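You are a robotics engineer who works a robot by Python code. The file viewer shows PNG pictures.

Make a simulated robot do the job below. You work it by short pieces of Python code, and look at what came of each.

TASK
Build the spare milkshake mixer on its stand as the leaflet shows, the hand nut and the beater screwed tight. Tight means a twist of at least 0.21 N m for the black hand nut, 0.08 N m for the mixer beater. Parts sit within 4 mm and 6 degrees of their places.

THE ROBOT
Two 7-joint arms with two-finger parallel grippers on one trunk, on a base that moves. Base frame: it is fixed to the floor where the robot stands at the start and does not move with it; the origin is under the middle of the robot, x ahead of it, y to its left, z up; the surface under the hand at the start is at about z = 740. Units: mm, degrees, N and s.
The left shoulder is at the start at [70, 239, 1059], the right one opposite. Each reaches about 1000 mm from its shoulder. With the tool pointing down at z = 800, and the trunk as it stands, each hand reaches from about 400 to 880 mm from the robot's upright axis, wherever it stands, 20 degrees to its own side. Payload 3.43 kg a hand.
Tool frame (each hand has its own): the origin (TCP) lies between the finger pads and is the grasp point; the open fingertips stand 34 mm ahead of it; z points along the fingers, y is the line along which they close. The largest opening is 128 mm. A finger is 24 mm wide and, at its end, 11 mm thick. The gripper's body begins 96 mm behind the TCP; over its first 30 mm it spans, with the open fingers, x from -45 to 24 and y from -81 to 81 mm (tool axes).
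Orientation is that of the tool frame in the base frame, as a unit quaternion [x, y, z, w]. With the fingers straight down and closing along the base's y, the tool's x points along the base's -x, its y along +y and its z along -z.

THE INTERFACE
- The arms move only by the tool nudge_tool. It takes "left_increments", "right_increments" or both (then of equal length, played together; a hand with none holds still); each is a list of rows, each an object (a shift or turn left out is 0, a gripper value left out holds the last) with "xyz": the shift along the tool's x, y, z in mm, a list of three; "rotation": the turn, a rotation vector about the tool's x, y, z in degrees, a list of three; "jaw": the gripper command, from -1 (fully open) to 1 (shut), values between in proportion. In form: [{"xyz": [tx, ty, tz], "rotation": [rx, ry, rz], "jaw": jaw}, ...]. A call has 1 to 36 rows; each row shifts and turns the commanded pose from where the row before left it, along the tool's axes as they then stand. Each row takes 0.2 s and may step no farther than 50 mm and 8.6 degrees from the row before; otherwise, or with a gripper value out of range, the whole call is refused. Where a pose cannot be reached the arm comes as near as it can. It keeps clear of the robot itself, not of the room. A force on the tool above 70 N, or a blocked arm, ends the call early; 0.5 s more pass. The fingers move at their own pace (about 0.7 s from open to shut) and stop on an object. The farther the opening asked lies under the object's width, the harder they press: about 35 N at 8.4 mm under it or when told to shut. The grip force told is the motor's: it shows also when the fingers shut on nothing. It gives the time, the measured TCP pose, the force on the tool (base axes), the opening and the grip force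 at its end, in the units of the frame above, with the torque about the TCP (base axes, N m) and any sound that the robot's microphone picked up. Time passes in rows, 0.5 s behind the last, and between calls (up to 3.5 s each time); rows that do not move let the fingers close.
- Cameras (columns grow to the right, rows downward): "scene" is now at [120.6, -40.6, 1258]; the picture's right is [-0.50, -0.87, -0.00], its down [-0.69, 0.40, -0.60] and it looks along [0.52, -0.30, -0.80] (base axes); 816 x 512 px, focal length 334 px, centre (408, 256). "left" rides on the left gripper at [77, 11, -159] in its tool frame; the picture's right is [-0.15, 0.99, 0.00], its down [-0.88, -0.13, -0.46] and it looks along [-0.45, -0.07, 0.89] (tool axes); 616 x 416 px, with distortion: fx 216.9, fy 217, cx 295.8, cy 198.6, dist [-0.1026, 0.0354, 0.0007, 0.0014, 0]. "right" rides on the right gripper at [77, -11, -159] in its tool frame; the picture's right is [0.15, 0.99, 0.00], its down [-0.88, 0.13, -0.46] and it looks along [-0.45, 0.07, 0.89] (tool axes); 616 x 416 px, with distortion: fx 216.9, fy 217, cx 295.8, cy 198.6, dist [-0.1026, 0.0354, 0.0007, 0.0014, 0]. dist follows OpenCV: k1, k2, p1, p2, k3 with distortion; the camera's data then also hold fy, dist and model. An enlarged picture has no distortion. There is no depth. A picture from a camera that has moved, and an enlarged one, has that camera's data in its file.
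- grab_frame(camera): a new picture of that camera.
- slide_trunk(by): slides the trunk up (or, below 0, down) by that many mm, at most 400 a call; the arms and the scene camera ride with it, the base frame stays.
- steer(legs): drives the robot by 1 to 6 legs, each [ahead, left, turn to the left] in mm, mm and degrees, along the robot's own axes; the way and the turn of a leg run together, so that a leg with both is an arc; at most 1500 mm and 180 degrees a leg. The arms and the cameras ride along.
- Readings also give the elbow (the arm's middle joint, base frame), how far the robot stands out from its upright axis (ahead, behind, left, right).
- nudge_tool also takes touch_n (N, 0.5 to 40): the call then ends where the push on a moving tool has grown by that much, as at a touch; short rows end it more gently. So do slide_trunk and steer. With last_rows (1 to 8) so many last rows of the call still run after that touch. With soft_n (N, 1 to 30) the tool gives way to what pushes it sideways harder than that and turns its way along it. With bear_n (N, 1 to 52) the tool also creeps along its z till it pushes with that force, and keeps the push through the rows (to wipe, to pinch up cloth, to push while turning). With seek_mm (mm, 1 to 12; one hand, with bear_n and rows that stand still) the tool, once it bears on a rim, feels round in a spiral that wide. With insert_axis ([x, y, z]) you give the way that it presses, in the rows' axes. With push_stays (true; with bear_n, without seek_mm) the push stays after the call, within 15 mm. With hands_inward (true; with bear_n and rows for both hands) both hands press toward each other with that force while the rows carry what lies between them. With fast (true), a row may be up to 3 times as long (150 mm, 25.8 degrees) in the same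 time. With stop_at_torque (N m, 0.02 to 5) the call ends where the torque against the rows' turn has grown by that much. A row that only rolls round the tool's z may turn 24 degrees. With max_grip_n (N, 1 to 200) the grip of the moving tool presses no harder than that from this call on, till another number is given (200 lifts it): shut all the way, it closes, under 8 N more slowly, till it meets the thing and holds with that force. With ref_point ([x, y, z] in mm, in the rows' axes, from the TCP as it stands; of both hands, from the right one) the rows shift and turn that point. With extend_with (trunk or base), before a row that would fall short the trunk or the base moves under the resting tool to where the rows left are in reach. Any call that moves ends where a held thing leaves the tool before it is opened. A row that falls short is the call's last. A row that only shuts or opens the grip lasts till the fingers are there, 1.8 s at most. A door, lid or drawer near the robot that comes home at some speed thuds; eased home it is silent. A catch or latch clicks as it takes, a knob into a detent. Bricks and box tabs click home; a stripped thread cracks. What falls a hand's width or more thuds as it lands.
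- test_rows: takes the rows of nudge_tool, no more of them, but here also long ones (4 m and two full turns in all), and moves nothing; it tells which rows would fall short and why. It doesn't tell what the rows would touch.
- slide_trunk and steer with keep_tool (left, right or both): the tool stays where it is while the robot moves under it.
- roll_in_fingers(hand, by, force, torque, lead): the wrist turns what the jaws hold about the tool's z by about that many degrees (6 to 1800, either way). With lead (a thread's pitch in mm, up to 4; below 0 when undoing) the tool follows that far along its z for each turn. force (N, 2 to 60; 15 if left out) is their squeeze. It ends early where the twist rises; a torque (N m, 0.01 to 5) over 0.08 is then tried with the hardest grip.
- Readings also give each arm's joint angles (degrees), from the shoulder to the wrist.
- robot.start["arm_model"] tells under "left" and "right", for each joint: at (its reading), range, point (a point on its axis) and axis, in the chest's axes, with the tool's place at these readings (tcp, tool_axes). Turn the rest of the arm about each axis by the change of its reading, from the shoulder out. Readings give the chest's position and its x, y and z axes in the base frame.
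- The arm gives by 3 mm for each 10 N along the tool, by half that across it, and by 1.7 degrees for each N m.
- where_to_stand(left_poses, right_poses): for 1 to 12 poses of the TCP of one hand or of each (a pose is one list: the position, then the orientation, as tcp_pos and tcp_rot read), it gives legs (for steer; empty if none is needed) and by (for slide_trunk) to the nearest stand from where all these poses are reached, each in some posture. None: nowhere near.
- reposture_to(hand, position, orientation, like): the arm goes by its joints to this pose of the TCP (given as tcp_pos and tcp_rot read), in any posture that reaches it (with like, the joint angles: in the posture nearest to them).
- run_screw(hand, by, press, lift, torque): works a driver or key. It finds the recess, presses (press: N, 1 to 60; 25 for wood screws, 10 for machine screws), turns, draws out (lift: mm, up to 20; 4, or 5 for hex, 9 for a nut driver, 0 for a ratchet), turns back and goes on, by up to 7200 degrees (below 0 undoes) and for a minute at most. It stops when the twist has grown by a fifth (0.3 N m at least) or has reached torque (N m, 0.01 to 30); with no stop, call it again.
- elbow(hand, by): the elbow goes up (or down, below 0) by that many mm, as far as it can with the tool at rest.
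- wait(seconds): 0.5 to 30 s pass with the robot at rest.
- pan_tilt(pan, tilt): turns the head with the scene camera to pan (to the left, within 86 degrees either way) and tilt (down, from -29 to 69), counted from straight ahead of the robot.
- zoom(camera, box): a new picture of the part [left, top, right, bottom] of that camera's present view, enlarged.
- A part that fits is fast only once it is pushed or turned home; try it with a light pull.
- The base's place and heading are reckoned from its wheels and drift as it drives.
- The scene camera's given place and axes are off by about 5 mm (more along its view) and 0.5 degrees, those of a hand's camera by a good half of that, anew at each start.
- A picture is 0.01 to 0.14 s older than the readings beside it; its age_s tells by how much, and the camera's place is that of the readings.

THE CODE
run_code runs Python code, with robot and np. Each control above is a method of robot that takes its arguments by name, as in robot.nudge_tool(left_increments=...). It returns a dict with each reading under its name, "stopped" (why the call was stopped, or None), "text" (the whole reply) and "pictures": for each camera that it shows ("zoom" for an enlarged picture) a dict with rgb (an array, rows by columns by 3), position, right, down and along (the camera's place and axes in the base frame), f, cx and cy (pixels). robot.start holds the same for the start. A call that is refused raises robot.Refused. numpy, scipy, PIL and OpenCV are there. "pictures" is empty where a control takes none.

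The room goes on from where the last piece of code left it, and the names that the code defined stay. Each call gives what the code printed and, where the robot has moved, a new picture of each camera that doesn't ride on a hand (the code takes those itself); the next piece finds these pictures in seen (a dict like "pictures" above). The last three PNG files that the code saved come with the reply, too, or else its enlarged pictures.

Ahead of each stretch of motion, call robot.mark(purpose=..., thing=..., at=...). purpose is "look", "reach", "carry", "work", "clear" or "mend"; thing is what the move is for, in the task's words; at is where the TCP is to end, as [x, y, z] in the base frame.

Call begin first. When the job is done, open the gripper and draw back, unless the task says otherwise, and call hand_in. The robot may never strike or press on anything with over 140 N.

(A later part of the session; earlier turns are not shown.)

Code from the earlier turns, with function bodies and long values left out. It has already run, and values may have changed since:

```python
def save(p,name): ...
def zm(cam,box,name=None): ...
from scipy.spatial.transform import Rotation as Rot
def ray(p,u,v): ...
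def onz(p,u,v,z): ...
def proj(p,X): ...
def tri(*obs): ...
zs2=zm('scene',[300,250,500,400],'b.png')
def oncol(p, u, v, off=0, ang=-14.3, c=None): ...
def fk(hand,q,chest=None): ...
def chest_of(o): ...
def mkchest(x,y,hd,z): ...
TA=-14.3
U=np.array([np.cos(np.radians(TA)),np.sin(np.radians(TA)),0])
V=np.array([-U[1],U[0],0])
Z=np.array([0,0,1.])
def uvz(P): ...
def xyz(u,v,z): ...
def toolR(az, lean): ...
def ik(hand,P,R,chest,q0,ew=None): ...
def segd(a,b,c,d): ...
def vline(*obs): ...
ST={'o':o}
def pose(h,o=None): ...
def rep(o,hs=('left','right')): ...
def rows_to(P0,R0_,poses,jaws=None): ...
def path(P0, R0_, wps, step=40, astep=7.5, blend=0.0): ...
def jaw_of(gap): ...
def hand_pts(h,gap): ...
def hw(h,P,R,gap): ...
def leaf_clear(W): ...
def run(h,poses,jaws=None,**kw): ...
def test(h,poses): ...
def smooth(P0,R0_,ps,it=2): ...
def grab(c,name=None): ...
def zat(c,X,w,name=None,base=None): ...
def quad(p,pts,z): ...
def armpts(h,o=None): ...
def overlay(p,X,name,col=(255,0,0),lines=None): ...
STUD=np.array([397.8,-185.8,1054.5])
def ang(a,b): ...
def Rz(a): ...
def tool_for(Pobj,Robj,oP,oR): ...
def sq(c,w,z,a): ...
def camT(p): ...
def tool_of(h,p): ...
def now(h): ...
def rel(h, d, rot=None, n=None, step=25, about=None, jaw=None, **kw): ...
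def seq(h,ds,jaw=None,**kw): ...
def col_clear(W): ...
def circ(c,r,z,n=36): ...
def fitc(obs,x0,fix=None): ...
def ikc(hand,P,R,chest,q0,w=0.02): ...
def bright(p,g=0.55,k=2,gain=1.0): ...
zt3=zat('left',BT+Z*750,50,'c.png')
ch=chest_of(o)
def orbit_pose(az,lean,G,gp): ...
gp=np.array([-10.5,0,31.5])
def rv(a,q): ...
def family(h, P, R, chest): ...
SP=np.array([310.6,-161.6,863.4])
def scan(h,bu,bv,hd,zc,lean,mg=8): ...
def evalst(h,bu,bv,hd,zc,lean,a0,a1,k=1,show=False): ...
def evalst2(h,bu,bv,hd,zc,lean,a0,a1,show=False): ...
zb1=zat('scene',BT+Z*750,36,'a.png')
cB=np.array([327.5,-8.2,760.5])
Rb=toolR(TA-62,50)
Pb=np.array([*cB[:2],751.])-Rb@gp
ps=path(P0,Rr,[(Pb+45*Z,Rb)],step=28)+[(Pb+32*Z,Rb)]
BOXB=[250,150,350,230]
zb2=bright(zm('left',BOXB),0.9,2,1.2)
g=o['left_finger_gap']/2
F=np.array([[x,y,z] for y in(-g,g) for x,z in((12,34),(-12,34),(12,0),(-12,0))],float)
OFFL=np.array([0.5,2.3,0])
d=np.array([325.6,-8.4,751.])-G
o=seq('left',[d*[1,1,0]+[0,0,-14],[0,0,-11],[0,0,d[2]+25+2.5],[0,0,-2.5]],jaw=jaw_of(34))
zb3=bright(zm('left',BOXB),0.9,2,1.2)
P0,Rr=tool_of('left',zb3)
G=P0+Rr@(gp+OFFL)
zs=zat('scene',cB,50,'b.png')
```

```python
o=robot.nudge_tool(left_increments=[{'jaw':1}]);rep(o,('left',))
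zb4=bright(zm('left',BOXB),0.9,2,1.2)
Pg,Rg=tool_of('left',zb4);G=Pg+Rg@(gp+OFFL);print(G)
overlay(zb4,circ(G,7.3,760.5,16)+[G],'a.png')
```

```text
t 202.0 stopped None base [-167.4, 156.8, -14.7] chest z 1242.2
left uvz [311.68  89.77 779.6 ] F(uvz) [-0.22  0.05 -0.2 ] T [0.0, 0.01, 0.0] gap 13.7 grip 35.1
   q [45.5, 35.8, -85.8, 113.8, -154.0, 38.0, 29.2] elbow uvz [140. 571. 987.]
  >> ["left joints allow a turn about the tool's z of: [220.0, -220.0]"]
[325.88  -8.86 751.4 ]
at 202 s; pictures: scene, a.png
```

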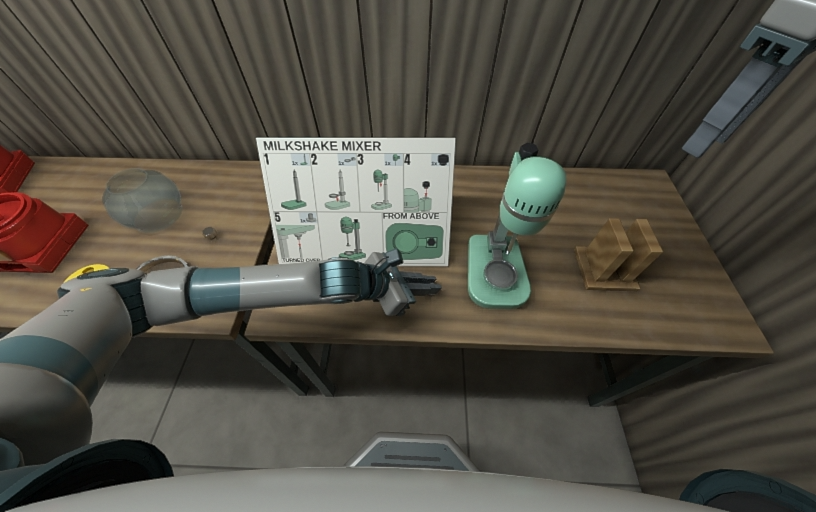

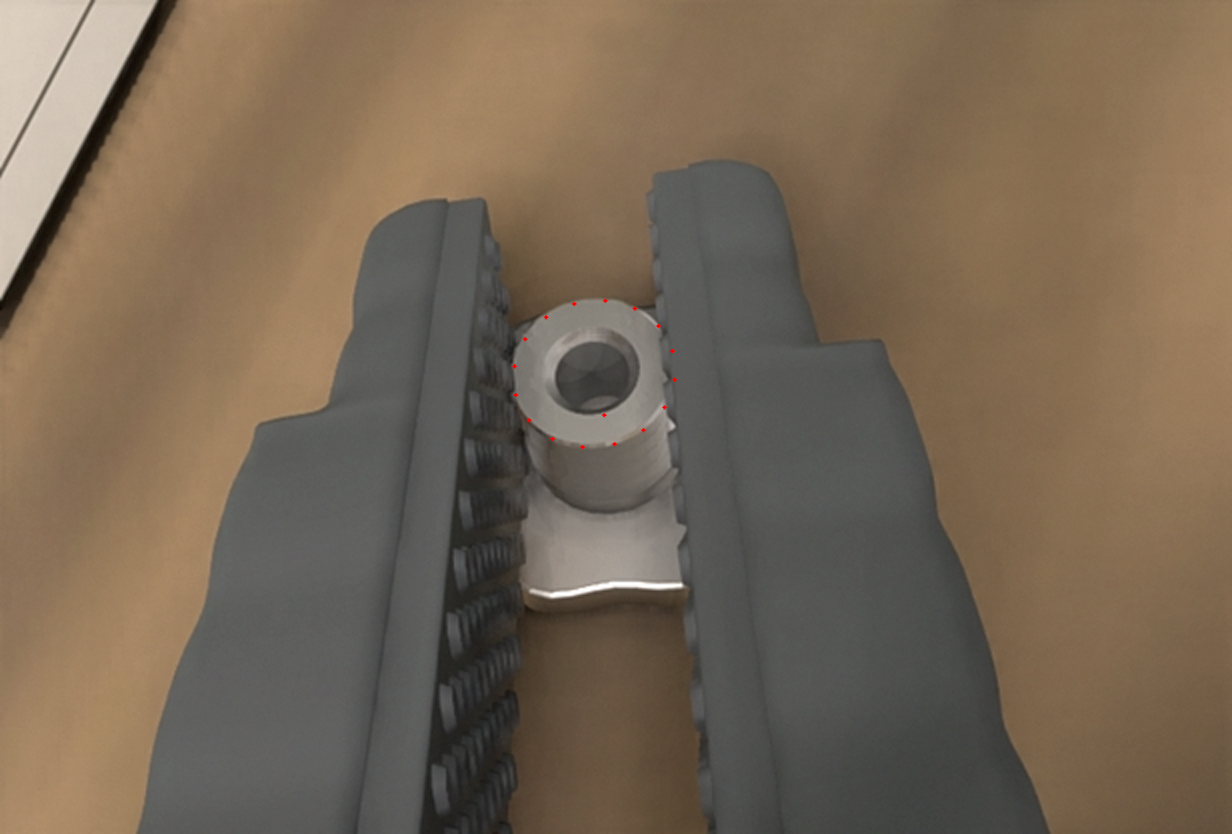

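```python
hubW=onz(zb4,593,371,760.5);hubP=Rg.T@(hubW-Pg);hubA=Rg.T@Z;print(hubP,hubA)
Rw=toolR(TA-95,50);Pw=xyz(335,10,838)-Rw@gp
P0,Rr=now('left')
psw=smooth(P0,Rr,[(P0+10*Z,Rr)]+path(P0+10*Z,Rr,[(P0+60*Z-8*V,toolR(TA-72,50)),(Pw,Rw)],step=25),1)
q=o['left_joint angles']
for P,R in psw:
    q,e,pts=ik('left',P,R,ch,q);print(uvz(P+R@gp).round(),q.round(),uvz(pts[3]).round(),round(leaf_clear(hw('left',P,R,14))))
test('left',psw)
def stance(bu,bv,hd,zc): b=xyz(bu,bv,0);return mkchest(b[0],b[1],TA+hd,zc)
for s in np.linspace(0.25,1,4):
    q,e,pts=ik('left',Pw,Rw,stance(-197-104*s,110-20*s,-20*s,1242),q);print(q.round(),uvz(pts[3]).round())
for zc in np.linspace(1190,860,7):
    q,e,pts=ik('left',Pw,Rw,stance(-301,90,-20,zc),q);print(zc,q.round(),uvz(pts[3]).round())
evalst2('left',-301,90,-20,860,50,-105,45,True)
```

```text
[-2.94  2.28 25.75] [ 0.76  0.   -0.65]
[320.  73. 763.] [  47.   35.  -86.  115. -153.   39.   30.] [146. 572. 991.] 53
[319.  70. 778.] [  50.   36.  -88.  115. -148.   38.   26.] [ 160.  575. 1009.] 60
[318.  67. 794.] [  54.   36.  -90.  116. -143.   36.   23.] [ 174.  577. 1030.] 69
[319.  61. 809.] [  59.   36.  -93.  115. -137.   34.   19.] [ 188.  575. 1050.] 75
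[322.  50. 818.] [  65.   34.  -98.  112. -127.   29.   11.] [ 211.  565. 1080.] 77
[326.  37. 825.] [  71.   32. -103.  108. -112.   24.   -2.] [ 233.  548. 1108.] 76
[331.  23. 831.] [  71.   30. -101.  104.  -95.   26.  -21.] [ 242.  533. 1111.] 65
[335.  10. 838.] [ 70.  27. -97. 100. -84.  32. -36.] [ 246.  517. 1101.] 54
every row is in reach
[ 69.  33. -95.  98. -80.  33. -40.] [ 233.  512. 1104.]
[ 68.  39. -93.  98. -77.  33. -43.] [ 224.  507. 1108.]
[ 67.  45. -91.  97. -74.  34. -47.] [ 214.  501. 1112.]
[ 65.  51. -88.  96. -70.  34. -51.] [ 203.  494. 1117.]
1190.0 [ 70.  53. -88. 101. -71.  37. -46.] [ 207.  503. 1093.]
1135.0 [ 75.  54. -87. 104. -71.  40. -41.] [ 209.  510. 1065.]
1080.0 [ 80.  55. -86. 106. -69.  44. -37.] [ 211.  514. 1035.]
1025.0 [ 85.  55. -84. 106. -67.  48. -33.] [ 212.  515. 1005.]
970.0 [ 90.  55. -83. 106. -65.  52. -30.] [214. 513. 974.]
915.0 [ 95.  54. -81. 104. -62.  57. -28.] [216. 508. 944.]
860.0 [100.  53. -79. 101. -59.  61. -26.] [218. 500. 914.]
-105 [ 126.   34. -123.   87.  -17.   50.  -62.] [ 209.  394. 1064.]
-91 [ 129.   37. -123.   97.  -30.   37.  -40.] [ 196.  419. 1073.]
-78 [ 132.   38. -123.  106.  -55.   29.   -6.] [ 185.  428. 1085.]
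-64 [ 135.   37. -123.  112.  -85.   30.   35.] [ 176.  421. 1101.]
-50 [ 137.   33. -123.  116. -103.   38.   65.] [ 168.  396. 1122.]
-37 [ 139.   27. -123.  118. -108.   48.   85.] [ 159.  358. 1145.]
-23 [ 140.   20. -123.  116. -107.   58.   99.] [ 148.  311. 1163.]
-10 [ 140.   13. -123.  112. -101.   67.  108.] [ 136.  261. 1174.]
4 [ 139.    7. -123.  105.  -94.   76.  115.] [ 127.  214. 1173.]
18 [ 137.    1. -123.   97.  -88.   85.  120.] [ 124.  172. 1162.]
31 [ 134.   -3. -123.   87.  -82.   94.  124.] [ 126.  134. 1142.]
45 [ 130.   -7. -123.   75.  -79.  104.  128.] [ 132.  101. 1115.]
at 202 s; pictures: scene
```

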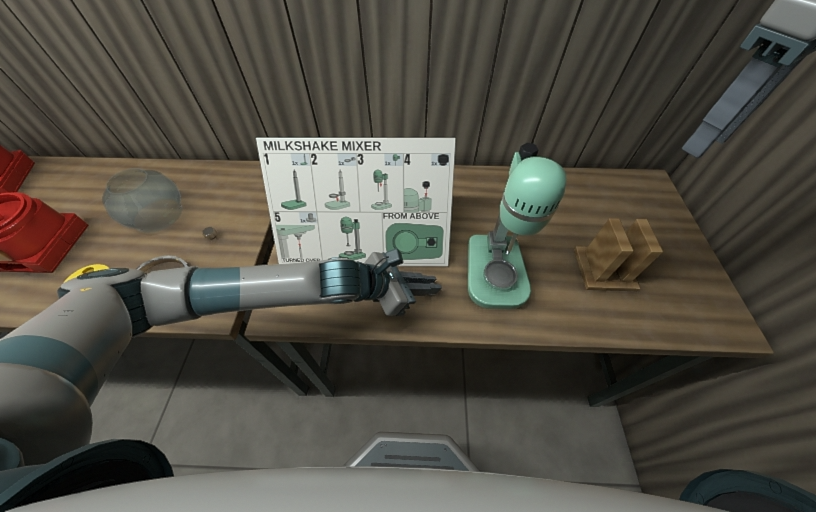

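```python
robot.mark(purpose='carry',thing='mixer beater',at=[float(x) for x in Pw])
o=robot.nudge_tool(left_increments=rows_to(P0,Rr,psw));rep(o,('left',))
zt4=zat('left',SP,60)
o=robot.steer(legs=[[-99,-38,-20]],keep_tool='left');rep(o)
print(o['stands out'])
```

```text
t 204.4 stopped None base [-167.4, 156.8, -14.7] chest z 1242.7
left uvz [336.35  27.84 865.8 ] F(uvz) [0.19 0.05 0.  ] T [-0.04, -0.02, -0.01] gap 13.7 grip 35.1
   q [77.6, 26.6, -108.2, 100.9, -76.4, 22.9, -38.3] elbow uvz [ 260.  510. 1150.]
  >> ["left joints allow a turn about the tool's z of: [130.0, -330.0]"]
t 207.9 stopped None base [-270.8, 167.9, -34.7] chest z 1241.7
left uvz [337.27  27.87 865.9 ] F(uvz) [0.14 0.24 0.  ] T [0.03, -0.04, 0.02] gap 13.7 grip 34.7
   q [72.0, 51.9, -98.7, 98.1, -63.3, 28.4, -54.7] elbow uvz [ 216.  494. 1148.]
right uvz [  59.35 -448.64 1184.9 ] F(uvz) [ 0.2  -0.36  0.9 ] T [0.0, 0.01, -0.01] gap 45.4 grip 0.1
   q [110.8, 61.5, -88.7, 107.9, -74.4, 104.8, 13.3] elbow uvz [-248. -570. 1327.]
[669.0, 299.0, 635.0, 675.0]
at 208 s; pictures: scene, 264_zoom.png
```

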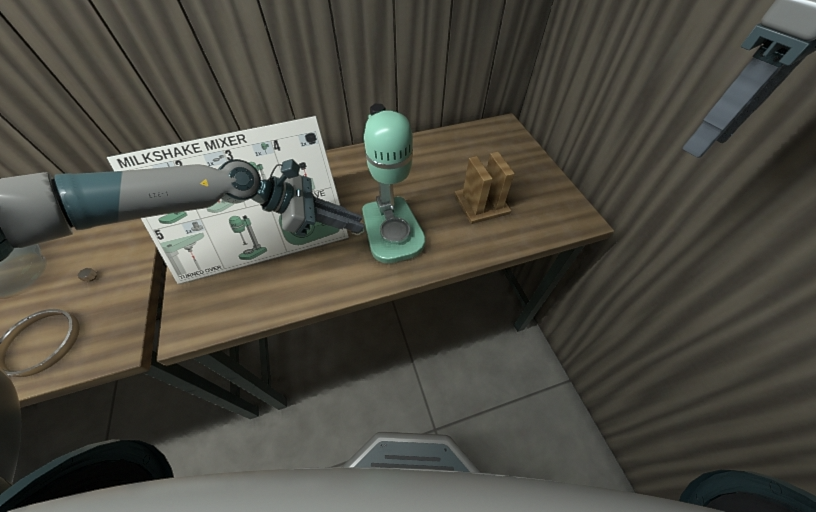

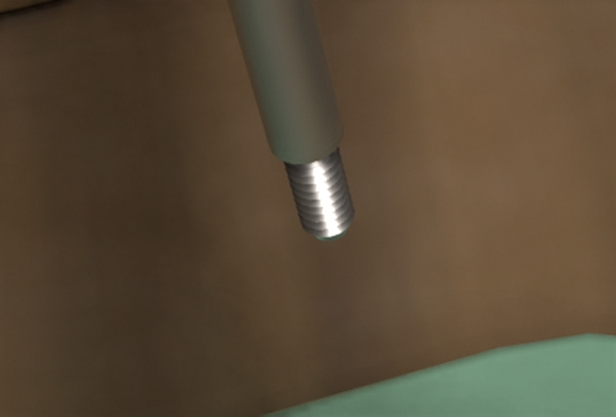

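```python
o=robot.slide_trunk(by=-380,keep_tool='left');rep(o)
o=robot.pan_tilt(pan=5,tilt=20);ST['o']=o
zt5=zat('left',SP,60,'a.png')
zt6=zat('scene',SP+V*35-Z*10,130,'b.png')
zb5=bright(zm('left',BOXB),0.9,2,1.2);save(zb5,'c.png')
```

```text
t 214.0 stopped None base [-270.7, 167.9, -34.7] chest z 860.9
left uvz [336.25  28.23 867.7 ] F(uvz) [-0.09 -0.85 -0.3 ] T [0.02, 0.0, -0.01] gap 13.7 grip 34.6
   q [108.6, 54.4, -91.1, 102.8, -53.7, 56.0, -29.8] elbow uvz [208. 509. 948.]
right uvz [  58.23 -447.89  804.9 ] F(uvz) [0.02 0.32 0.8 ] T [-0.03, -0.01, -0.02] gap 45.4 grip 0.1
   q [111.1, 61.4, -89.0, 107.7, -74.3, 104.8, 13.3] elbow uvz [-246. -570.  949.]
at 215 s; pictures: scene, a.png, b.png, c.png
```

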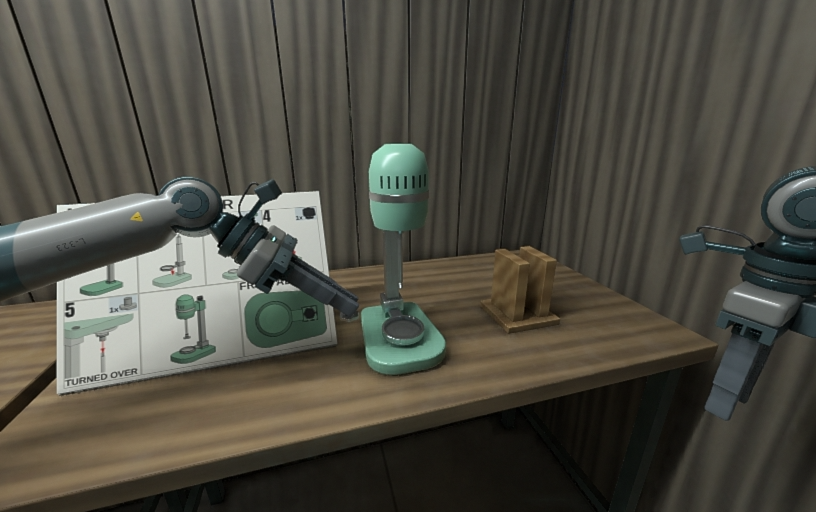

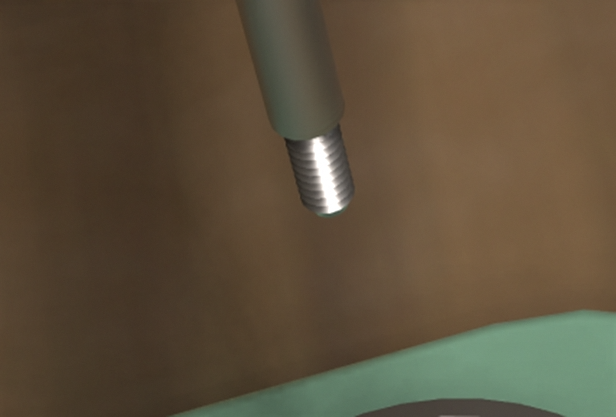

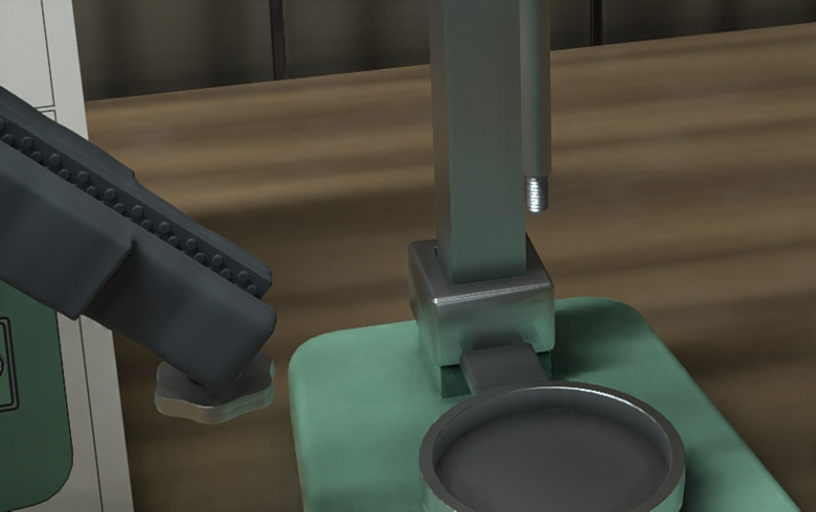

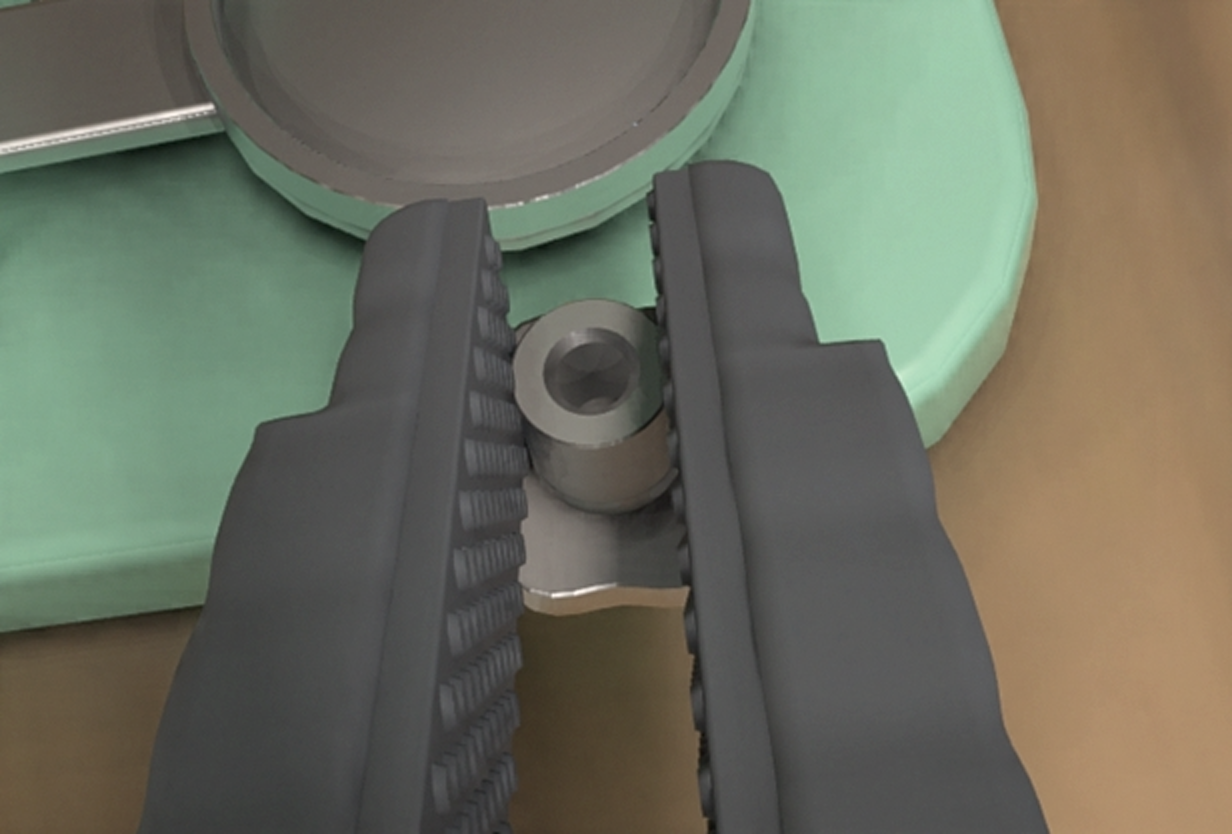

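```python
zt6=zat('scene',SP,50,'b.png')
print(tri((zt5,330,203),(zt4,329,227)))
print(onz(zt5,330,203,863.4),onz(zt4,329,227,863.4),SP)
SP2=onz(zt5,330,203,863.4)
P0,Rr=now('left')
def hubpose(az,H):
    R=Rz(TA+az)@Rz(-(TA-62))@Rz(np.degrees(np.arctan2(Rb[1,2],Rb[0,2])-np.arctan2(Rg[1,2],Rg[0,2])))@Rg
    return H-R@hubP,R
app=path(P0,Rr,[hubpose(-105,SP2-Z*14)],step=25)
orb=[hubpose(a,SP2+Z*7) for a in np.arange(-105,61,7.5)]
test('left',app+orb)
q=o['left_joint angles'];ch=chest_of(o)
for P,R in app[-1:]+orb:
    q,e,pts=ik('left',P,R,ch,q);print(q.round(),round(e,1),uvz(pts[3]).round())
```

```text
(array([ 312.09, -145.06,  877.61]), [1.2, 1.2])
[ 308.27 -161.88  863.4 ] [ 309.76 -158.77  863.4 ] [ 310.6 -161.6  863.4]
every row is in reach
[104.  40. -88.  88. -49.  61. -40.] 0.0 [251. 409. 949.]
[106.  39. -88.  87. -48.  62. -39.] 0.0 [250. 405. 959.]
[109.  41. -91.  93. -53.  56. -29.] 0.0 [242. 421. 970.]
[112.  43. -94.  98. -59.  50. -17.] 0.0 [234. 433. 984.]
[116.  43. -99. 103. -67.  45.  -4.] 0.0 [ 226.  439. 1001.]
[ 120.   43. -103.  107.  -76.   42.   12.] 0.0 [ 218.  441. 1020.]
[ 122.   42. -105.  111.  -86.   42.   28.] 0.0 [ 212.  437. 1036.]
[ 124.   40. -106.  114.  -96.   45.   44.] 0.0 [ 209.  428. 1048.]
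[ 126.   38. -107.  116. -103.   50.   57.] 0.0 [ 207.  415. 1060.]
[ 127.   36. -107.  117. -107.   56.   69.] 0.0 [ 206.  398. 1072.]
[ 128.   32. -108.  118. -110.   61.   79.] 0.0 [ 204.  376. 1084.]
[ 129.   29. -108.  117. -110.   67.   87.] 0.0 [ 201.  352. 1097.]
[ 130.   25. -109.  116. -109.   73.   94.] 0.0 [ 197.  326. 1108.]
[ 130.   21. -109.  114. -108.   78.  101.] 0.0 [ 191.  300. 1117.]
[ 131.   17. -110.  111. -105.   82.  106.] 0.0 [ 186.  273. 1124.]
[ 131.   14. -111.  108. -102.   87.  111.] 0.0 [ 180.  246. 1128.]
[ 130.   10. -111.  104.  -99.   91.  115.] 0.0 [ 174.  221. 1129.]
[ 130.    7. -112.   99.  -96.   95.  119.] 0.0 [ 169.  197. 1127.]
[ 129.    4. -113.   94.  -93.   99.  122.] 0.0 [ 164.  173. 1124.]
[ 128.    1. -114.   88.  -90.  102.  125.] 0.0 [ 160.  152. 1118.]
[ 127.   -2. -115.   82.  -87.  106.  127.] 0.0 [ 157.  131. 1109.]
[ 126.   -5. -116.   75.  -84.  110.  129.] 0.0 [ 154.  111. 1099.]
[ 124.   -7. -117.   68.  -82.  114.  131.] 0.0 [ 151.   92. 1086.]
[ 124.  -11. -123.   61.  -76.  115.  132.] 0.0 [ 139.   70. 1081.]
at 215 s; pictures: scene, b.png
```

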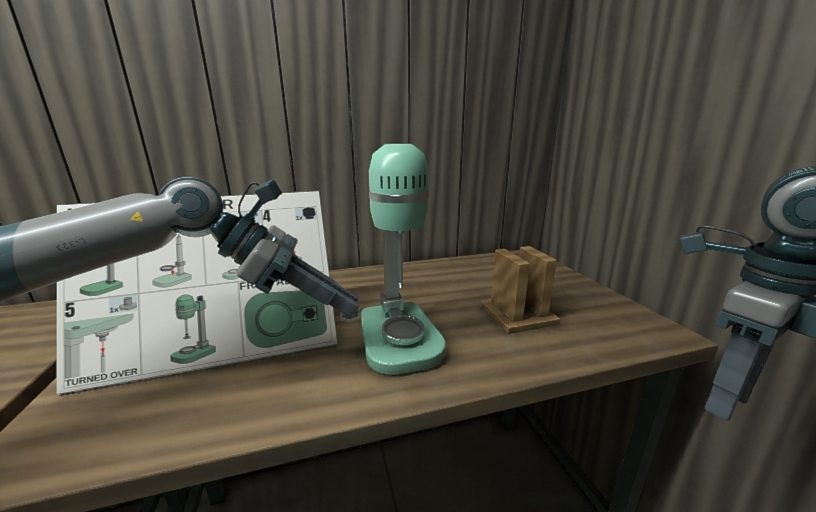

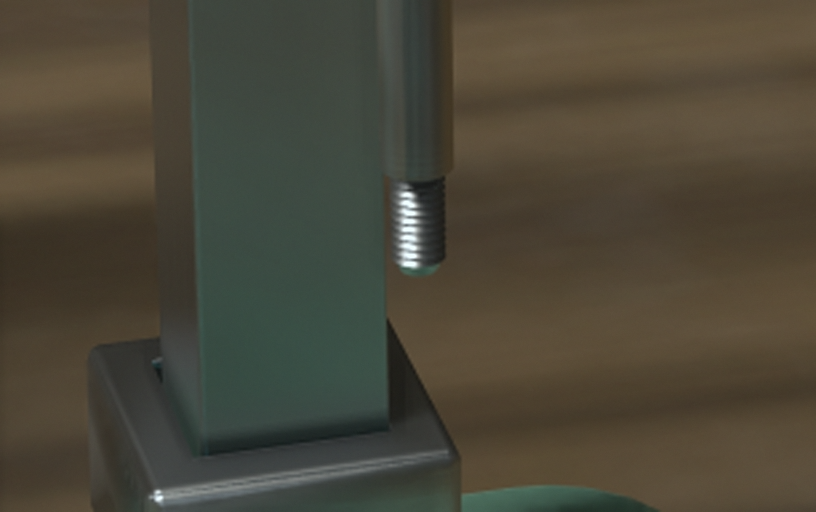

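```python
SP2=np.array([309.,-161.,863.4])
Pe,Re=hubpose(-106,SP2-Z*11)
ps=path(P0,Rr,[(Pe-Z*10+V*18,Re)],step=25)+[(Pe-Z*9+V*4,Re),(Pe-Z*5,Re),(Pe,Re)]
W=hw('left',Pe,Re,38);print(leaf_clear(W),col_clear(W))
robot.mark(purpose='carry',thing='mixer beater',at=[float(x) for x in Pe])
o=robot.nudge_tool(left_increments=rows_to(P0,Rr,ps));rep(o,('left',))
BOXC=[265,150,335,210]
zb6=bright(zm('left',BOXC),0.9,2,1.2);save(zb6,'a.png')
zt7=zat('scene',SP-Z*12,60,'b.png')
```

```text
37.63310201479864 35.76032757268825
t 217.1 stopped None base [-270.7, 167.9, -34.7] chest z 861.1
left uvz [343.91 -61.77 872.5 ] F(uvz) [-0.24  0.14 -0.4 ] T [0.0, 0.01, 0.0] gap 13.7 grip 35.2
   q [104.5, 40.5, -87.3, 88.8, -49.4, 61.6, -40.0] elbow uvz [251. 413. 950.]
  >> ["left joints allow a turn about the tool's z of: [140.0, -250.0]"]
at 217 s; pictures: scene, a.png, b.png
```

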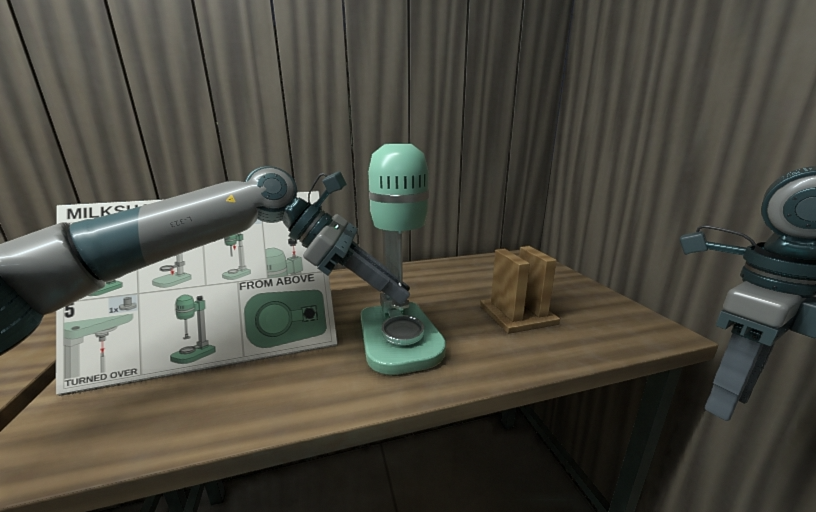

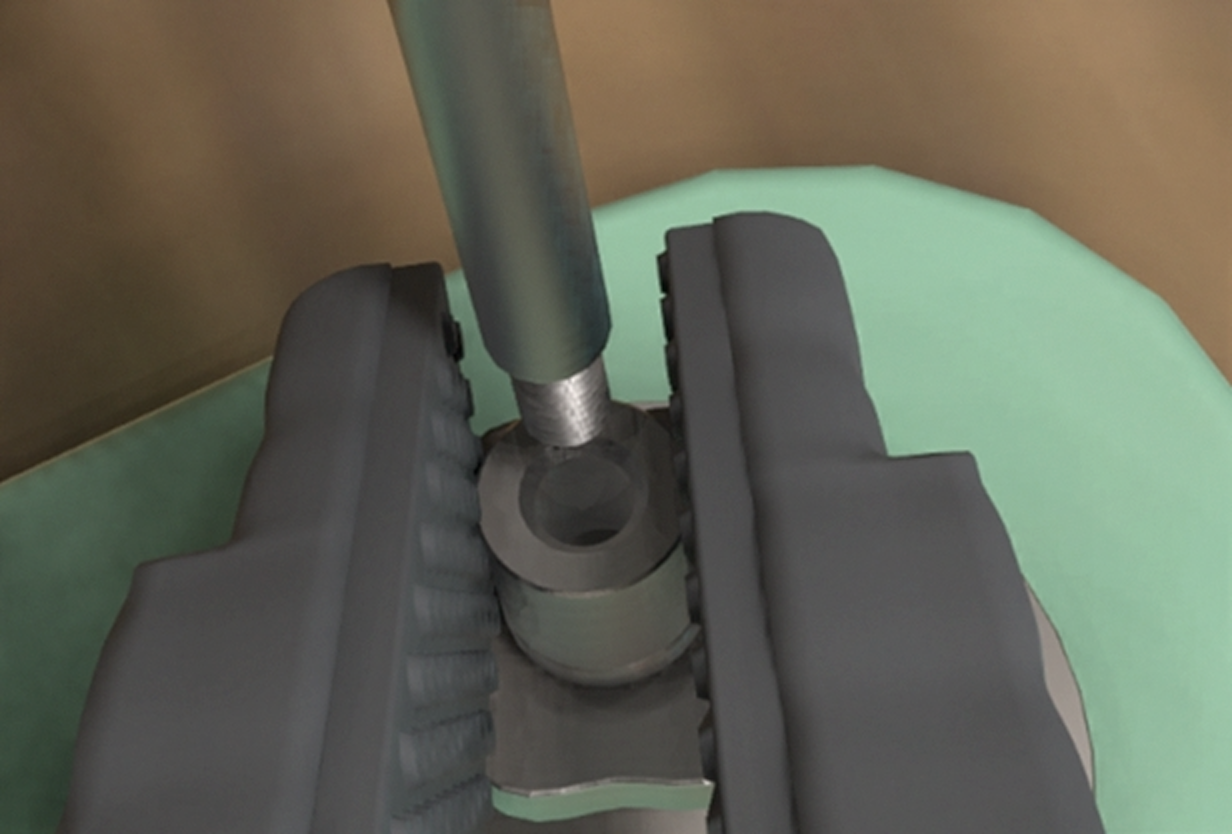

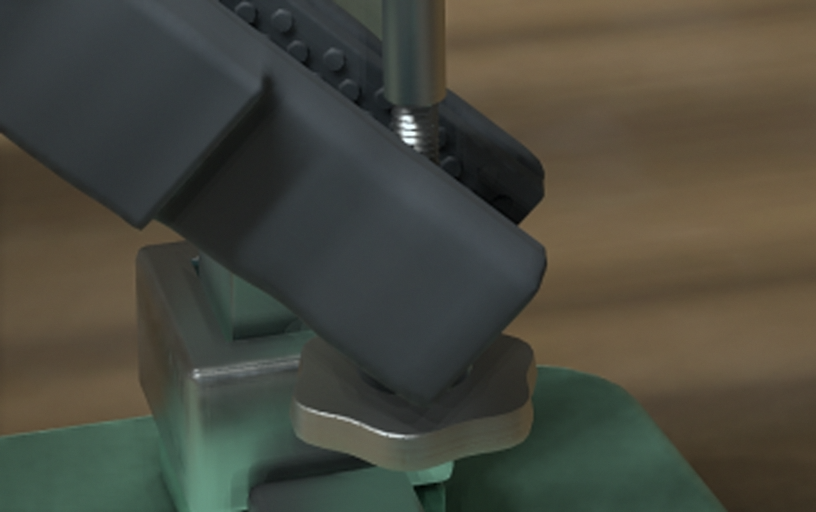

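```python
P0,Rr=tool_of('left',zb6);Hh=P0+Rr@hubP;print('hub',Hh,onz(zb6,584,493,Hh[2]),'axis',Rr@hubA)
def lat(p,u,v,c):
    o_,d=ray(p,u,v);n=np.array([-d[1],d[0],0]);n/=np.linalg.norm(n);t=(np.array(c[:2])-o_[:2])@d[:2]/(d[:2]@d[:2])
    return round(float(n[:2]@(o_[:2]-np.array(c[:2]))),2),round(float(o_[2]+t*d[2]),1),n[:2]
Hc=onz(zb6,584,493,Hh[2])
for q_ in[(468.5,0),(512,180),(545,325),(561,390),(565,402)]: print('left cam',lat(zb6,*q_,Hc))
cs=onz(zt7,414,60,880)
cs=np.r_[SP2[:2],0]
for nm,q_ in[('shaft',(413.5,10)),('shoulder',(414,96)),('thread',(415,125)),('disc',(414.5,385)),('hub foot',(418,370))]: print(nm,lat(zt7,*q_,cs))
print('tip',lat(zt6,419,268,cs),'shoulder',lat(zt6,418,168,cs))
```

```text
hub [ 308.64 -160.47  852.16] [ 308.67 -160.54  852.16] axis [-0.01  0.    1.  ]
left cam (-0.43, 908.7, array([ 0.92, -0.39]))
left cam (-0.37, 891.8, array([ 0.92, -0.39]))
left cam (-0.2, 875.4, array([ 0.92, -0.39]))
left cam (-0.18, 867.0, array([ 0.92, -0.39]))
left cam (-0.24, 865.3, array([ 0.92, -0.39]))
shaft (-0.73, 886.1, array([0.48, 0.88]))
shoulder (-0.69, 874.4, array([0.48, 0.88]))
thread (-0.78, 870.4, array([0.48, 0.88]))
disc (-0.39, 833.9, array([0.48, 0.88]))
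hub foot (-0.86, 836.1, array([0.48, 0.88]))
tip (-1.01, 862.7, array([0.48, 0.88])) shoulder (-1.0, 874.4, array([0.48, 0.88]))
at 217 s; pictures: none, as the robot has not moved
```

```python
robot.mark(purpose='work',thing='mixer beater',at=[float(P0[0]),float(P0[1]),float(P0[2]+18)])
up=[float(x) for x in Rr.T@Z]
o=seq('left',[[-0.15,0.05,5],[0,0,4]])
o=robot.nudge_tool(left_increments=[{}]*8,bear_n=4,insert_axis=up);rep(o,('left',))
zb7=bright(zm('left',BOXC),0.9,2,1.2);save(zb7,'a.png')
P0,Rr=tool_of('left',zb7);Hh=P0+Rr@hubP;print('hub',Hh,'axis',Rr@hubA)
BOXS=[372,268,432,306]
zt8=zm('scene',BOXS,'b.png')
```

```text
t 218.0 stopped None base [-270.7, 167.9, -34.7] chest z 861.1
left uvz [346.64 -63.14 880.2 ] F(uvz) [-0.43 -0.73 -0.2 ] T [0.0, -0.01, 0.03] gap 13.7 grip 34.9
   q [104.9, 40.1, -86.8, 87.8, -48.8, 62.9, -40.3] elbow uvz [247. 408. 956.]
  >> ["left joints allow a turn about the tool's z of: [140.0, -250.0]"]
t 219.9 stopped None base [-270.7, 167.9, -34.7] chest z 861.0
left uvz [345.59 -63.51 891.8 ] F(uvz) [-3.57  0.23 -4.6 ] T [-0.06, -0.02, 0.0] gap 13.7 grip 35.0
   q [105.6, 39.6, -86.3, 86.9, -48.4, 64.0, -40.0] elbow uvz [250. 404. 960.]
  >> ["left joints allow a turn about the tool's z of: [140.0, -250.0]"]
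hub [ 309.11 -161.47  871.56] axis [-0. -0.  1.]
at 220 s; pictures: scene, a.png, b.png
```

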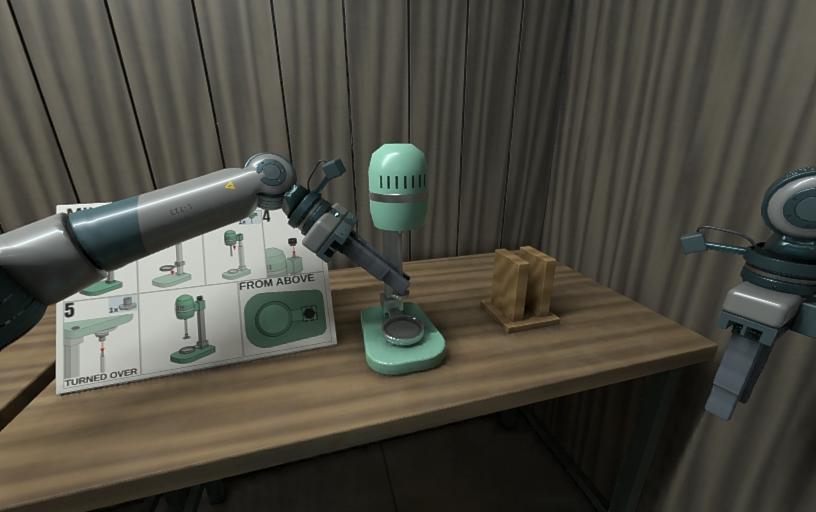

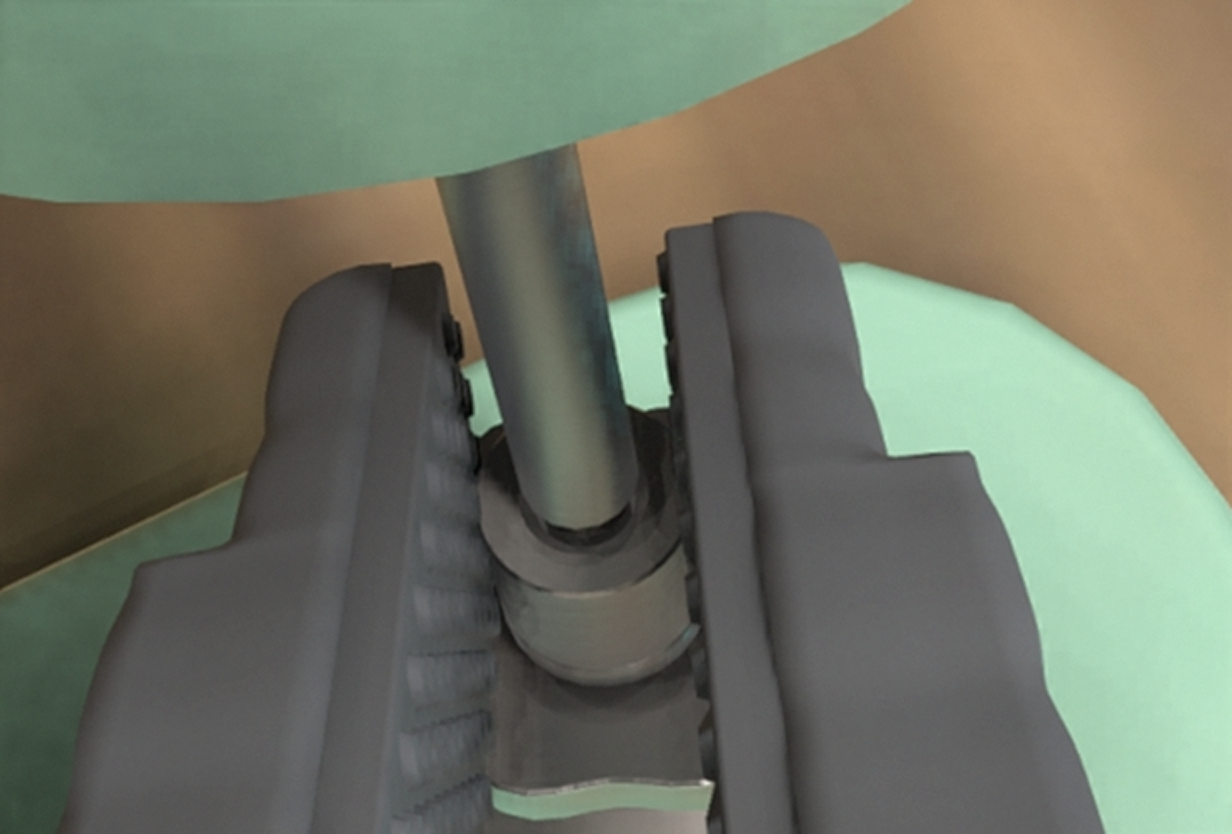

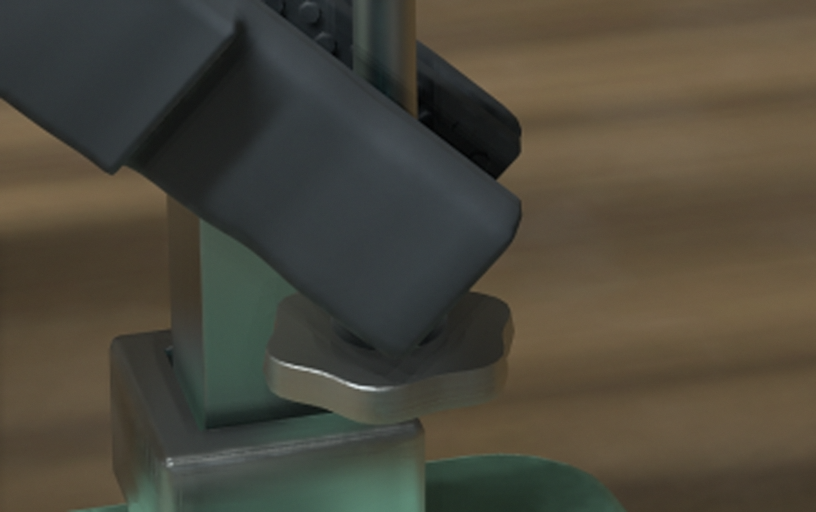

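```python
REF=hubP-OFFL;REF[1]=0
AXT=Rr.T@Z;AXT[1]=0;AXT/=np.linalg.norm(AXT);print(REF,AXT,Rr.T@Z)
fl=lambda v:[float(x) for x in v]
def swing(steps,rise=0.0,first=(0,0,0),jaw=None):
    tot=sum(abs(s) for s in steps);rows=[]
    for i,s in enumerate(steps):
        r={'rotation':fl(AXT*s),'xyz':fl(AXT*rise*abs(s)/tot+(np.array(first) if i==0 else 0))}
        if jaw is not None: r['jaw']=jaw
        rows.append(r)
    return rows
def state(o,name='a.png'):
    rep(o,('left',))
    z=bright(zm('left',BOXC),0.9,2,1.2)
    P,R=tool_of('left',z);H=P+R@hubP
    Ft=np.array(o['left_contact_force']);Tt=np.array(o['left_ft_torque'])
    tz=(Tt-np.cross(R@REF/1000,Ft))[2]
    print('az',round((np.degrees(np.arctan2(R[1,2],R[0,2]))-TA),1),'hub',uvz(H),'axis',R@AXT,'Ftool',R.T@Ft,'Tz about spindle',round(tz,3))
    if name: save(z,name)
    return z
o=robot.nudge_tool(left_increments=swing([2.5,5]+[7.5]*8+[5,2.5],first=Rr.T@(-0.5*U)),ref_point=fl(REF),bear_n=3,insert_axis=fl(AXT))
z=state(o);zt9=zm('scene',BOXS,'b.png')
```

```text
[-3.44  0.   25.75] [ 0.76  0.   -0.65] [ 0.76  0.   -0.65]
t 222.8 stopped None base [-270.6, 168.0, -34.7] chest z 861.5
left uvz [326.81 -70.77 890.3 ] F(uvz) [ 3.61  1.23 -1.7 ] T [0.1, 0.03, -0.01] gap 13.8 grip 34.6
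   q [129.7, 29.4, -109.0, 118.1, -110.2, 65.9, 86.5] elbow uvz [ 196.  359. 1103.]
  >> ["left joints allow a turn about the tool's z of: [270.0, -90.0]"]
az -30.8 hub [339.67 -80.63 871.18] axis [-0.01  0.    1.  ] Ftool [ 0.27 -2.91  2.98] Tz about spindle -0.061
at 223 s; pictures: scene, a.png, b.png
```

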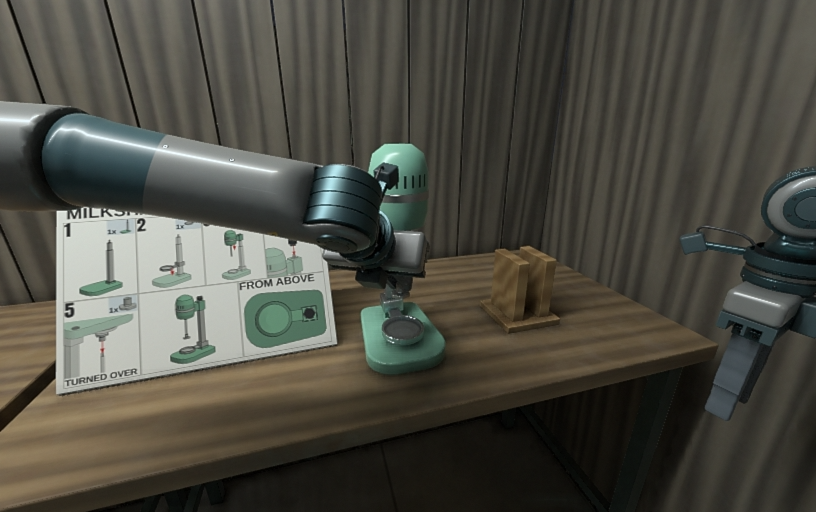

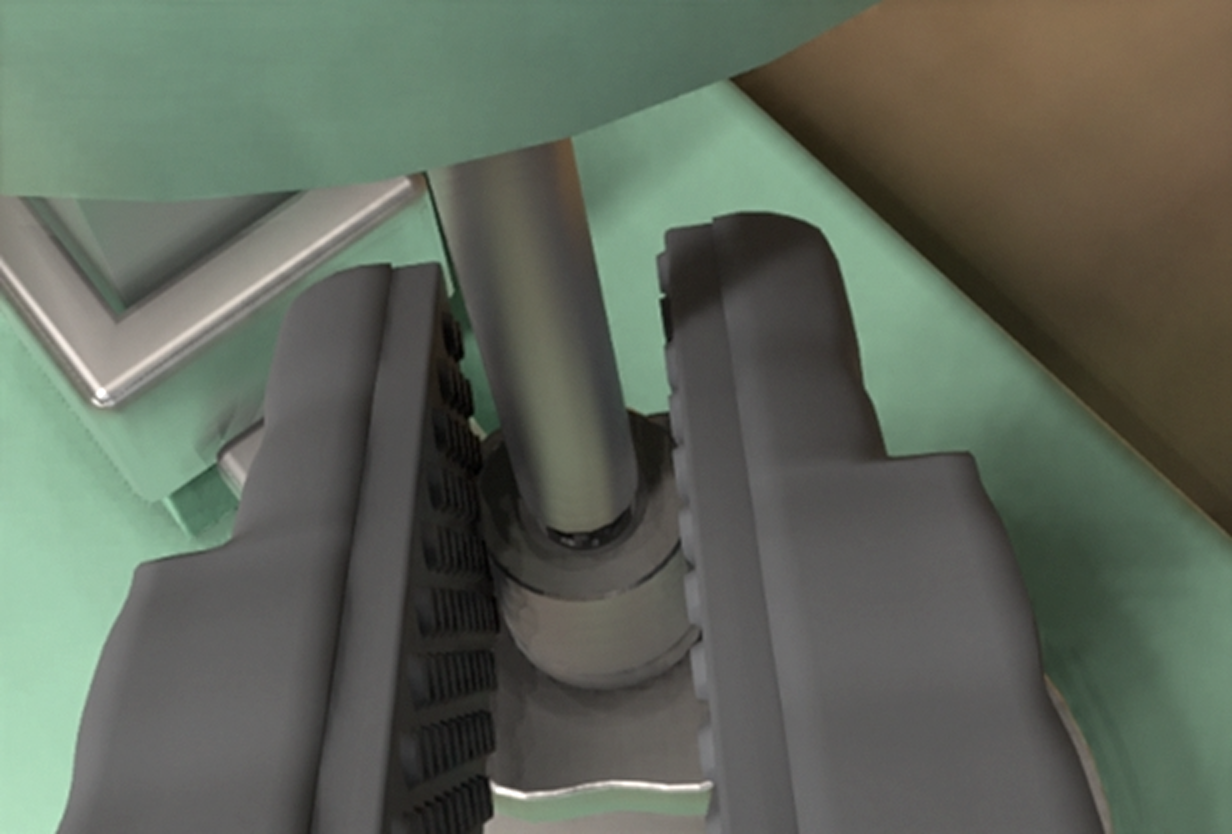

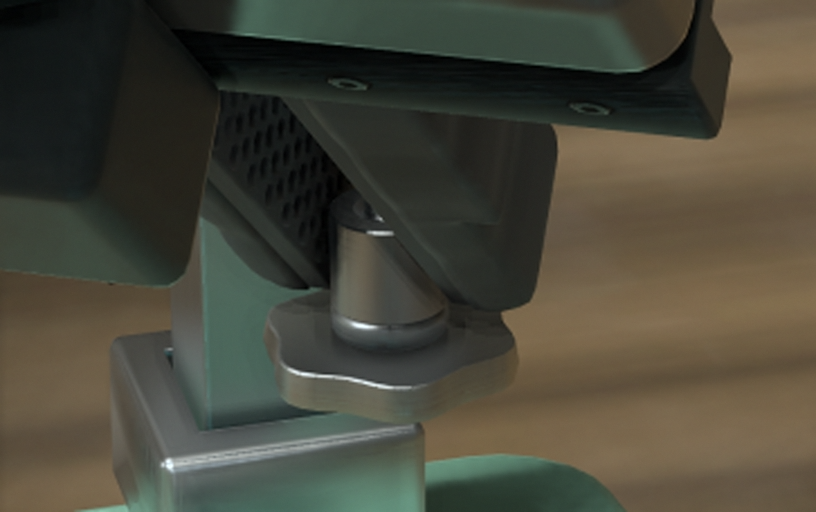

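```python
P0,Rr=now('left')
o=robot.nudge_tool(left_increments=swing([2.5,5]+[7.5]*8+[5,2.5],first=Rr.T@(0.5*U+0.2*V)),ref_point=fl(REF),bear_n=3,insert_axis=fl(AXT))
z=state(o);zt9=zm('scene',BOXS,'b.png')
```

```text
t 225.8 stopped None base [-270.7, 167.9, -34.7] chest z 861.4
left uvz [329.17 -89.36 891.  ] F(uvz) [-1.76  3.68 -5.3 ] T [0.01, 0.14, 0.06] gap 13.8 grip 35.3
   q [126.0, -3.1, -114.8, 76.9, -85.4, 110.3, 129.1] elbow uvz [ 157.  119. 1100.]
  >> ["left joints allow a turn about the tool's z of: [300.0, -40.0]"]
az 44.1 hub [341.23 -79.16 872.91] axis [-0. -0.  1.] Ftool [-3.21 -3.87  4.41] Tz about spindle -0.007
at 226 s; pictures: scene, a.png, b.png
```

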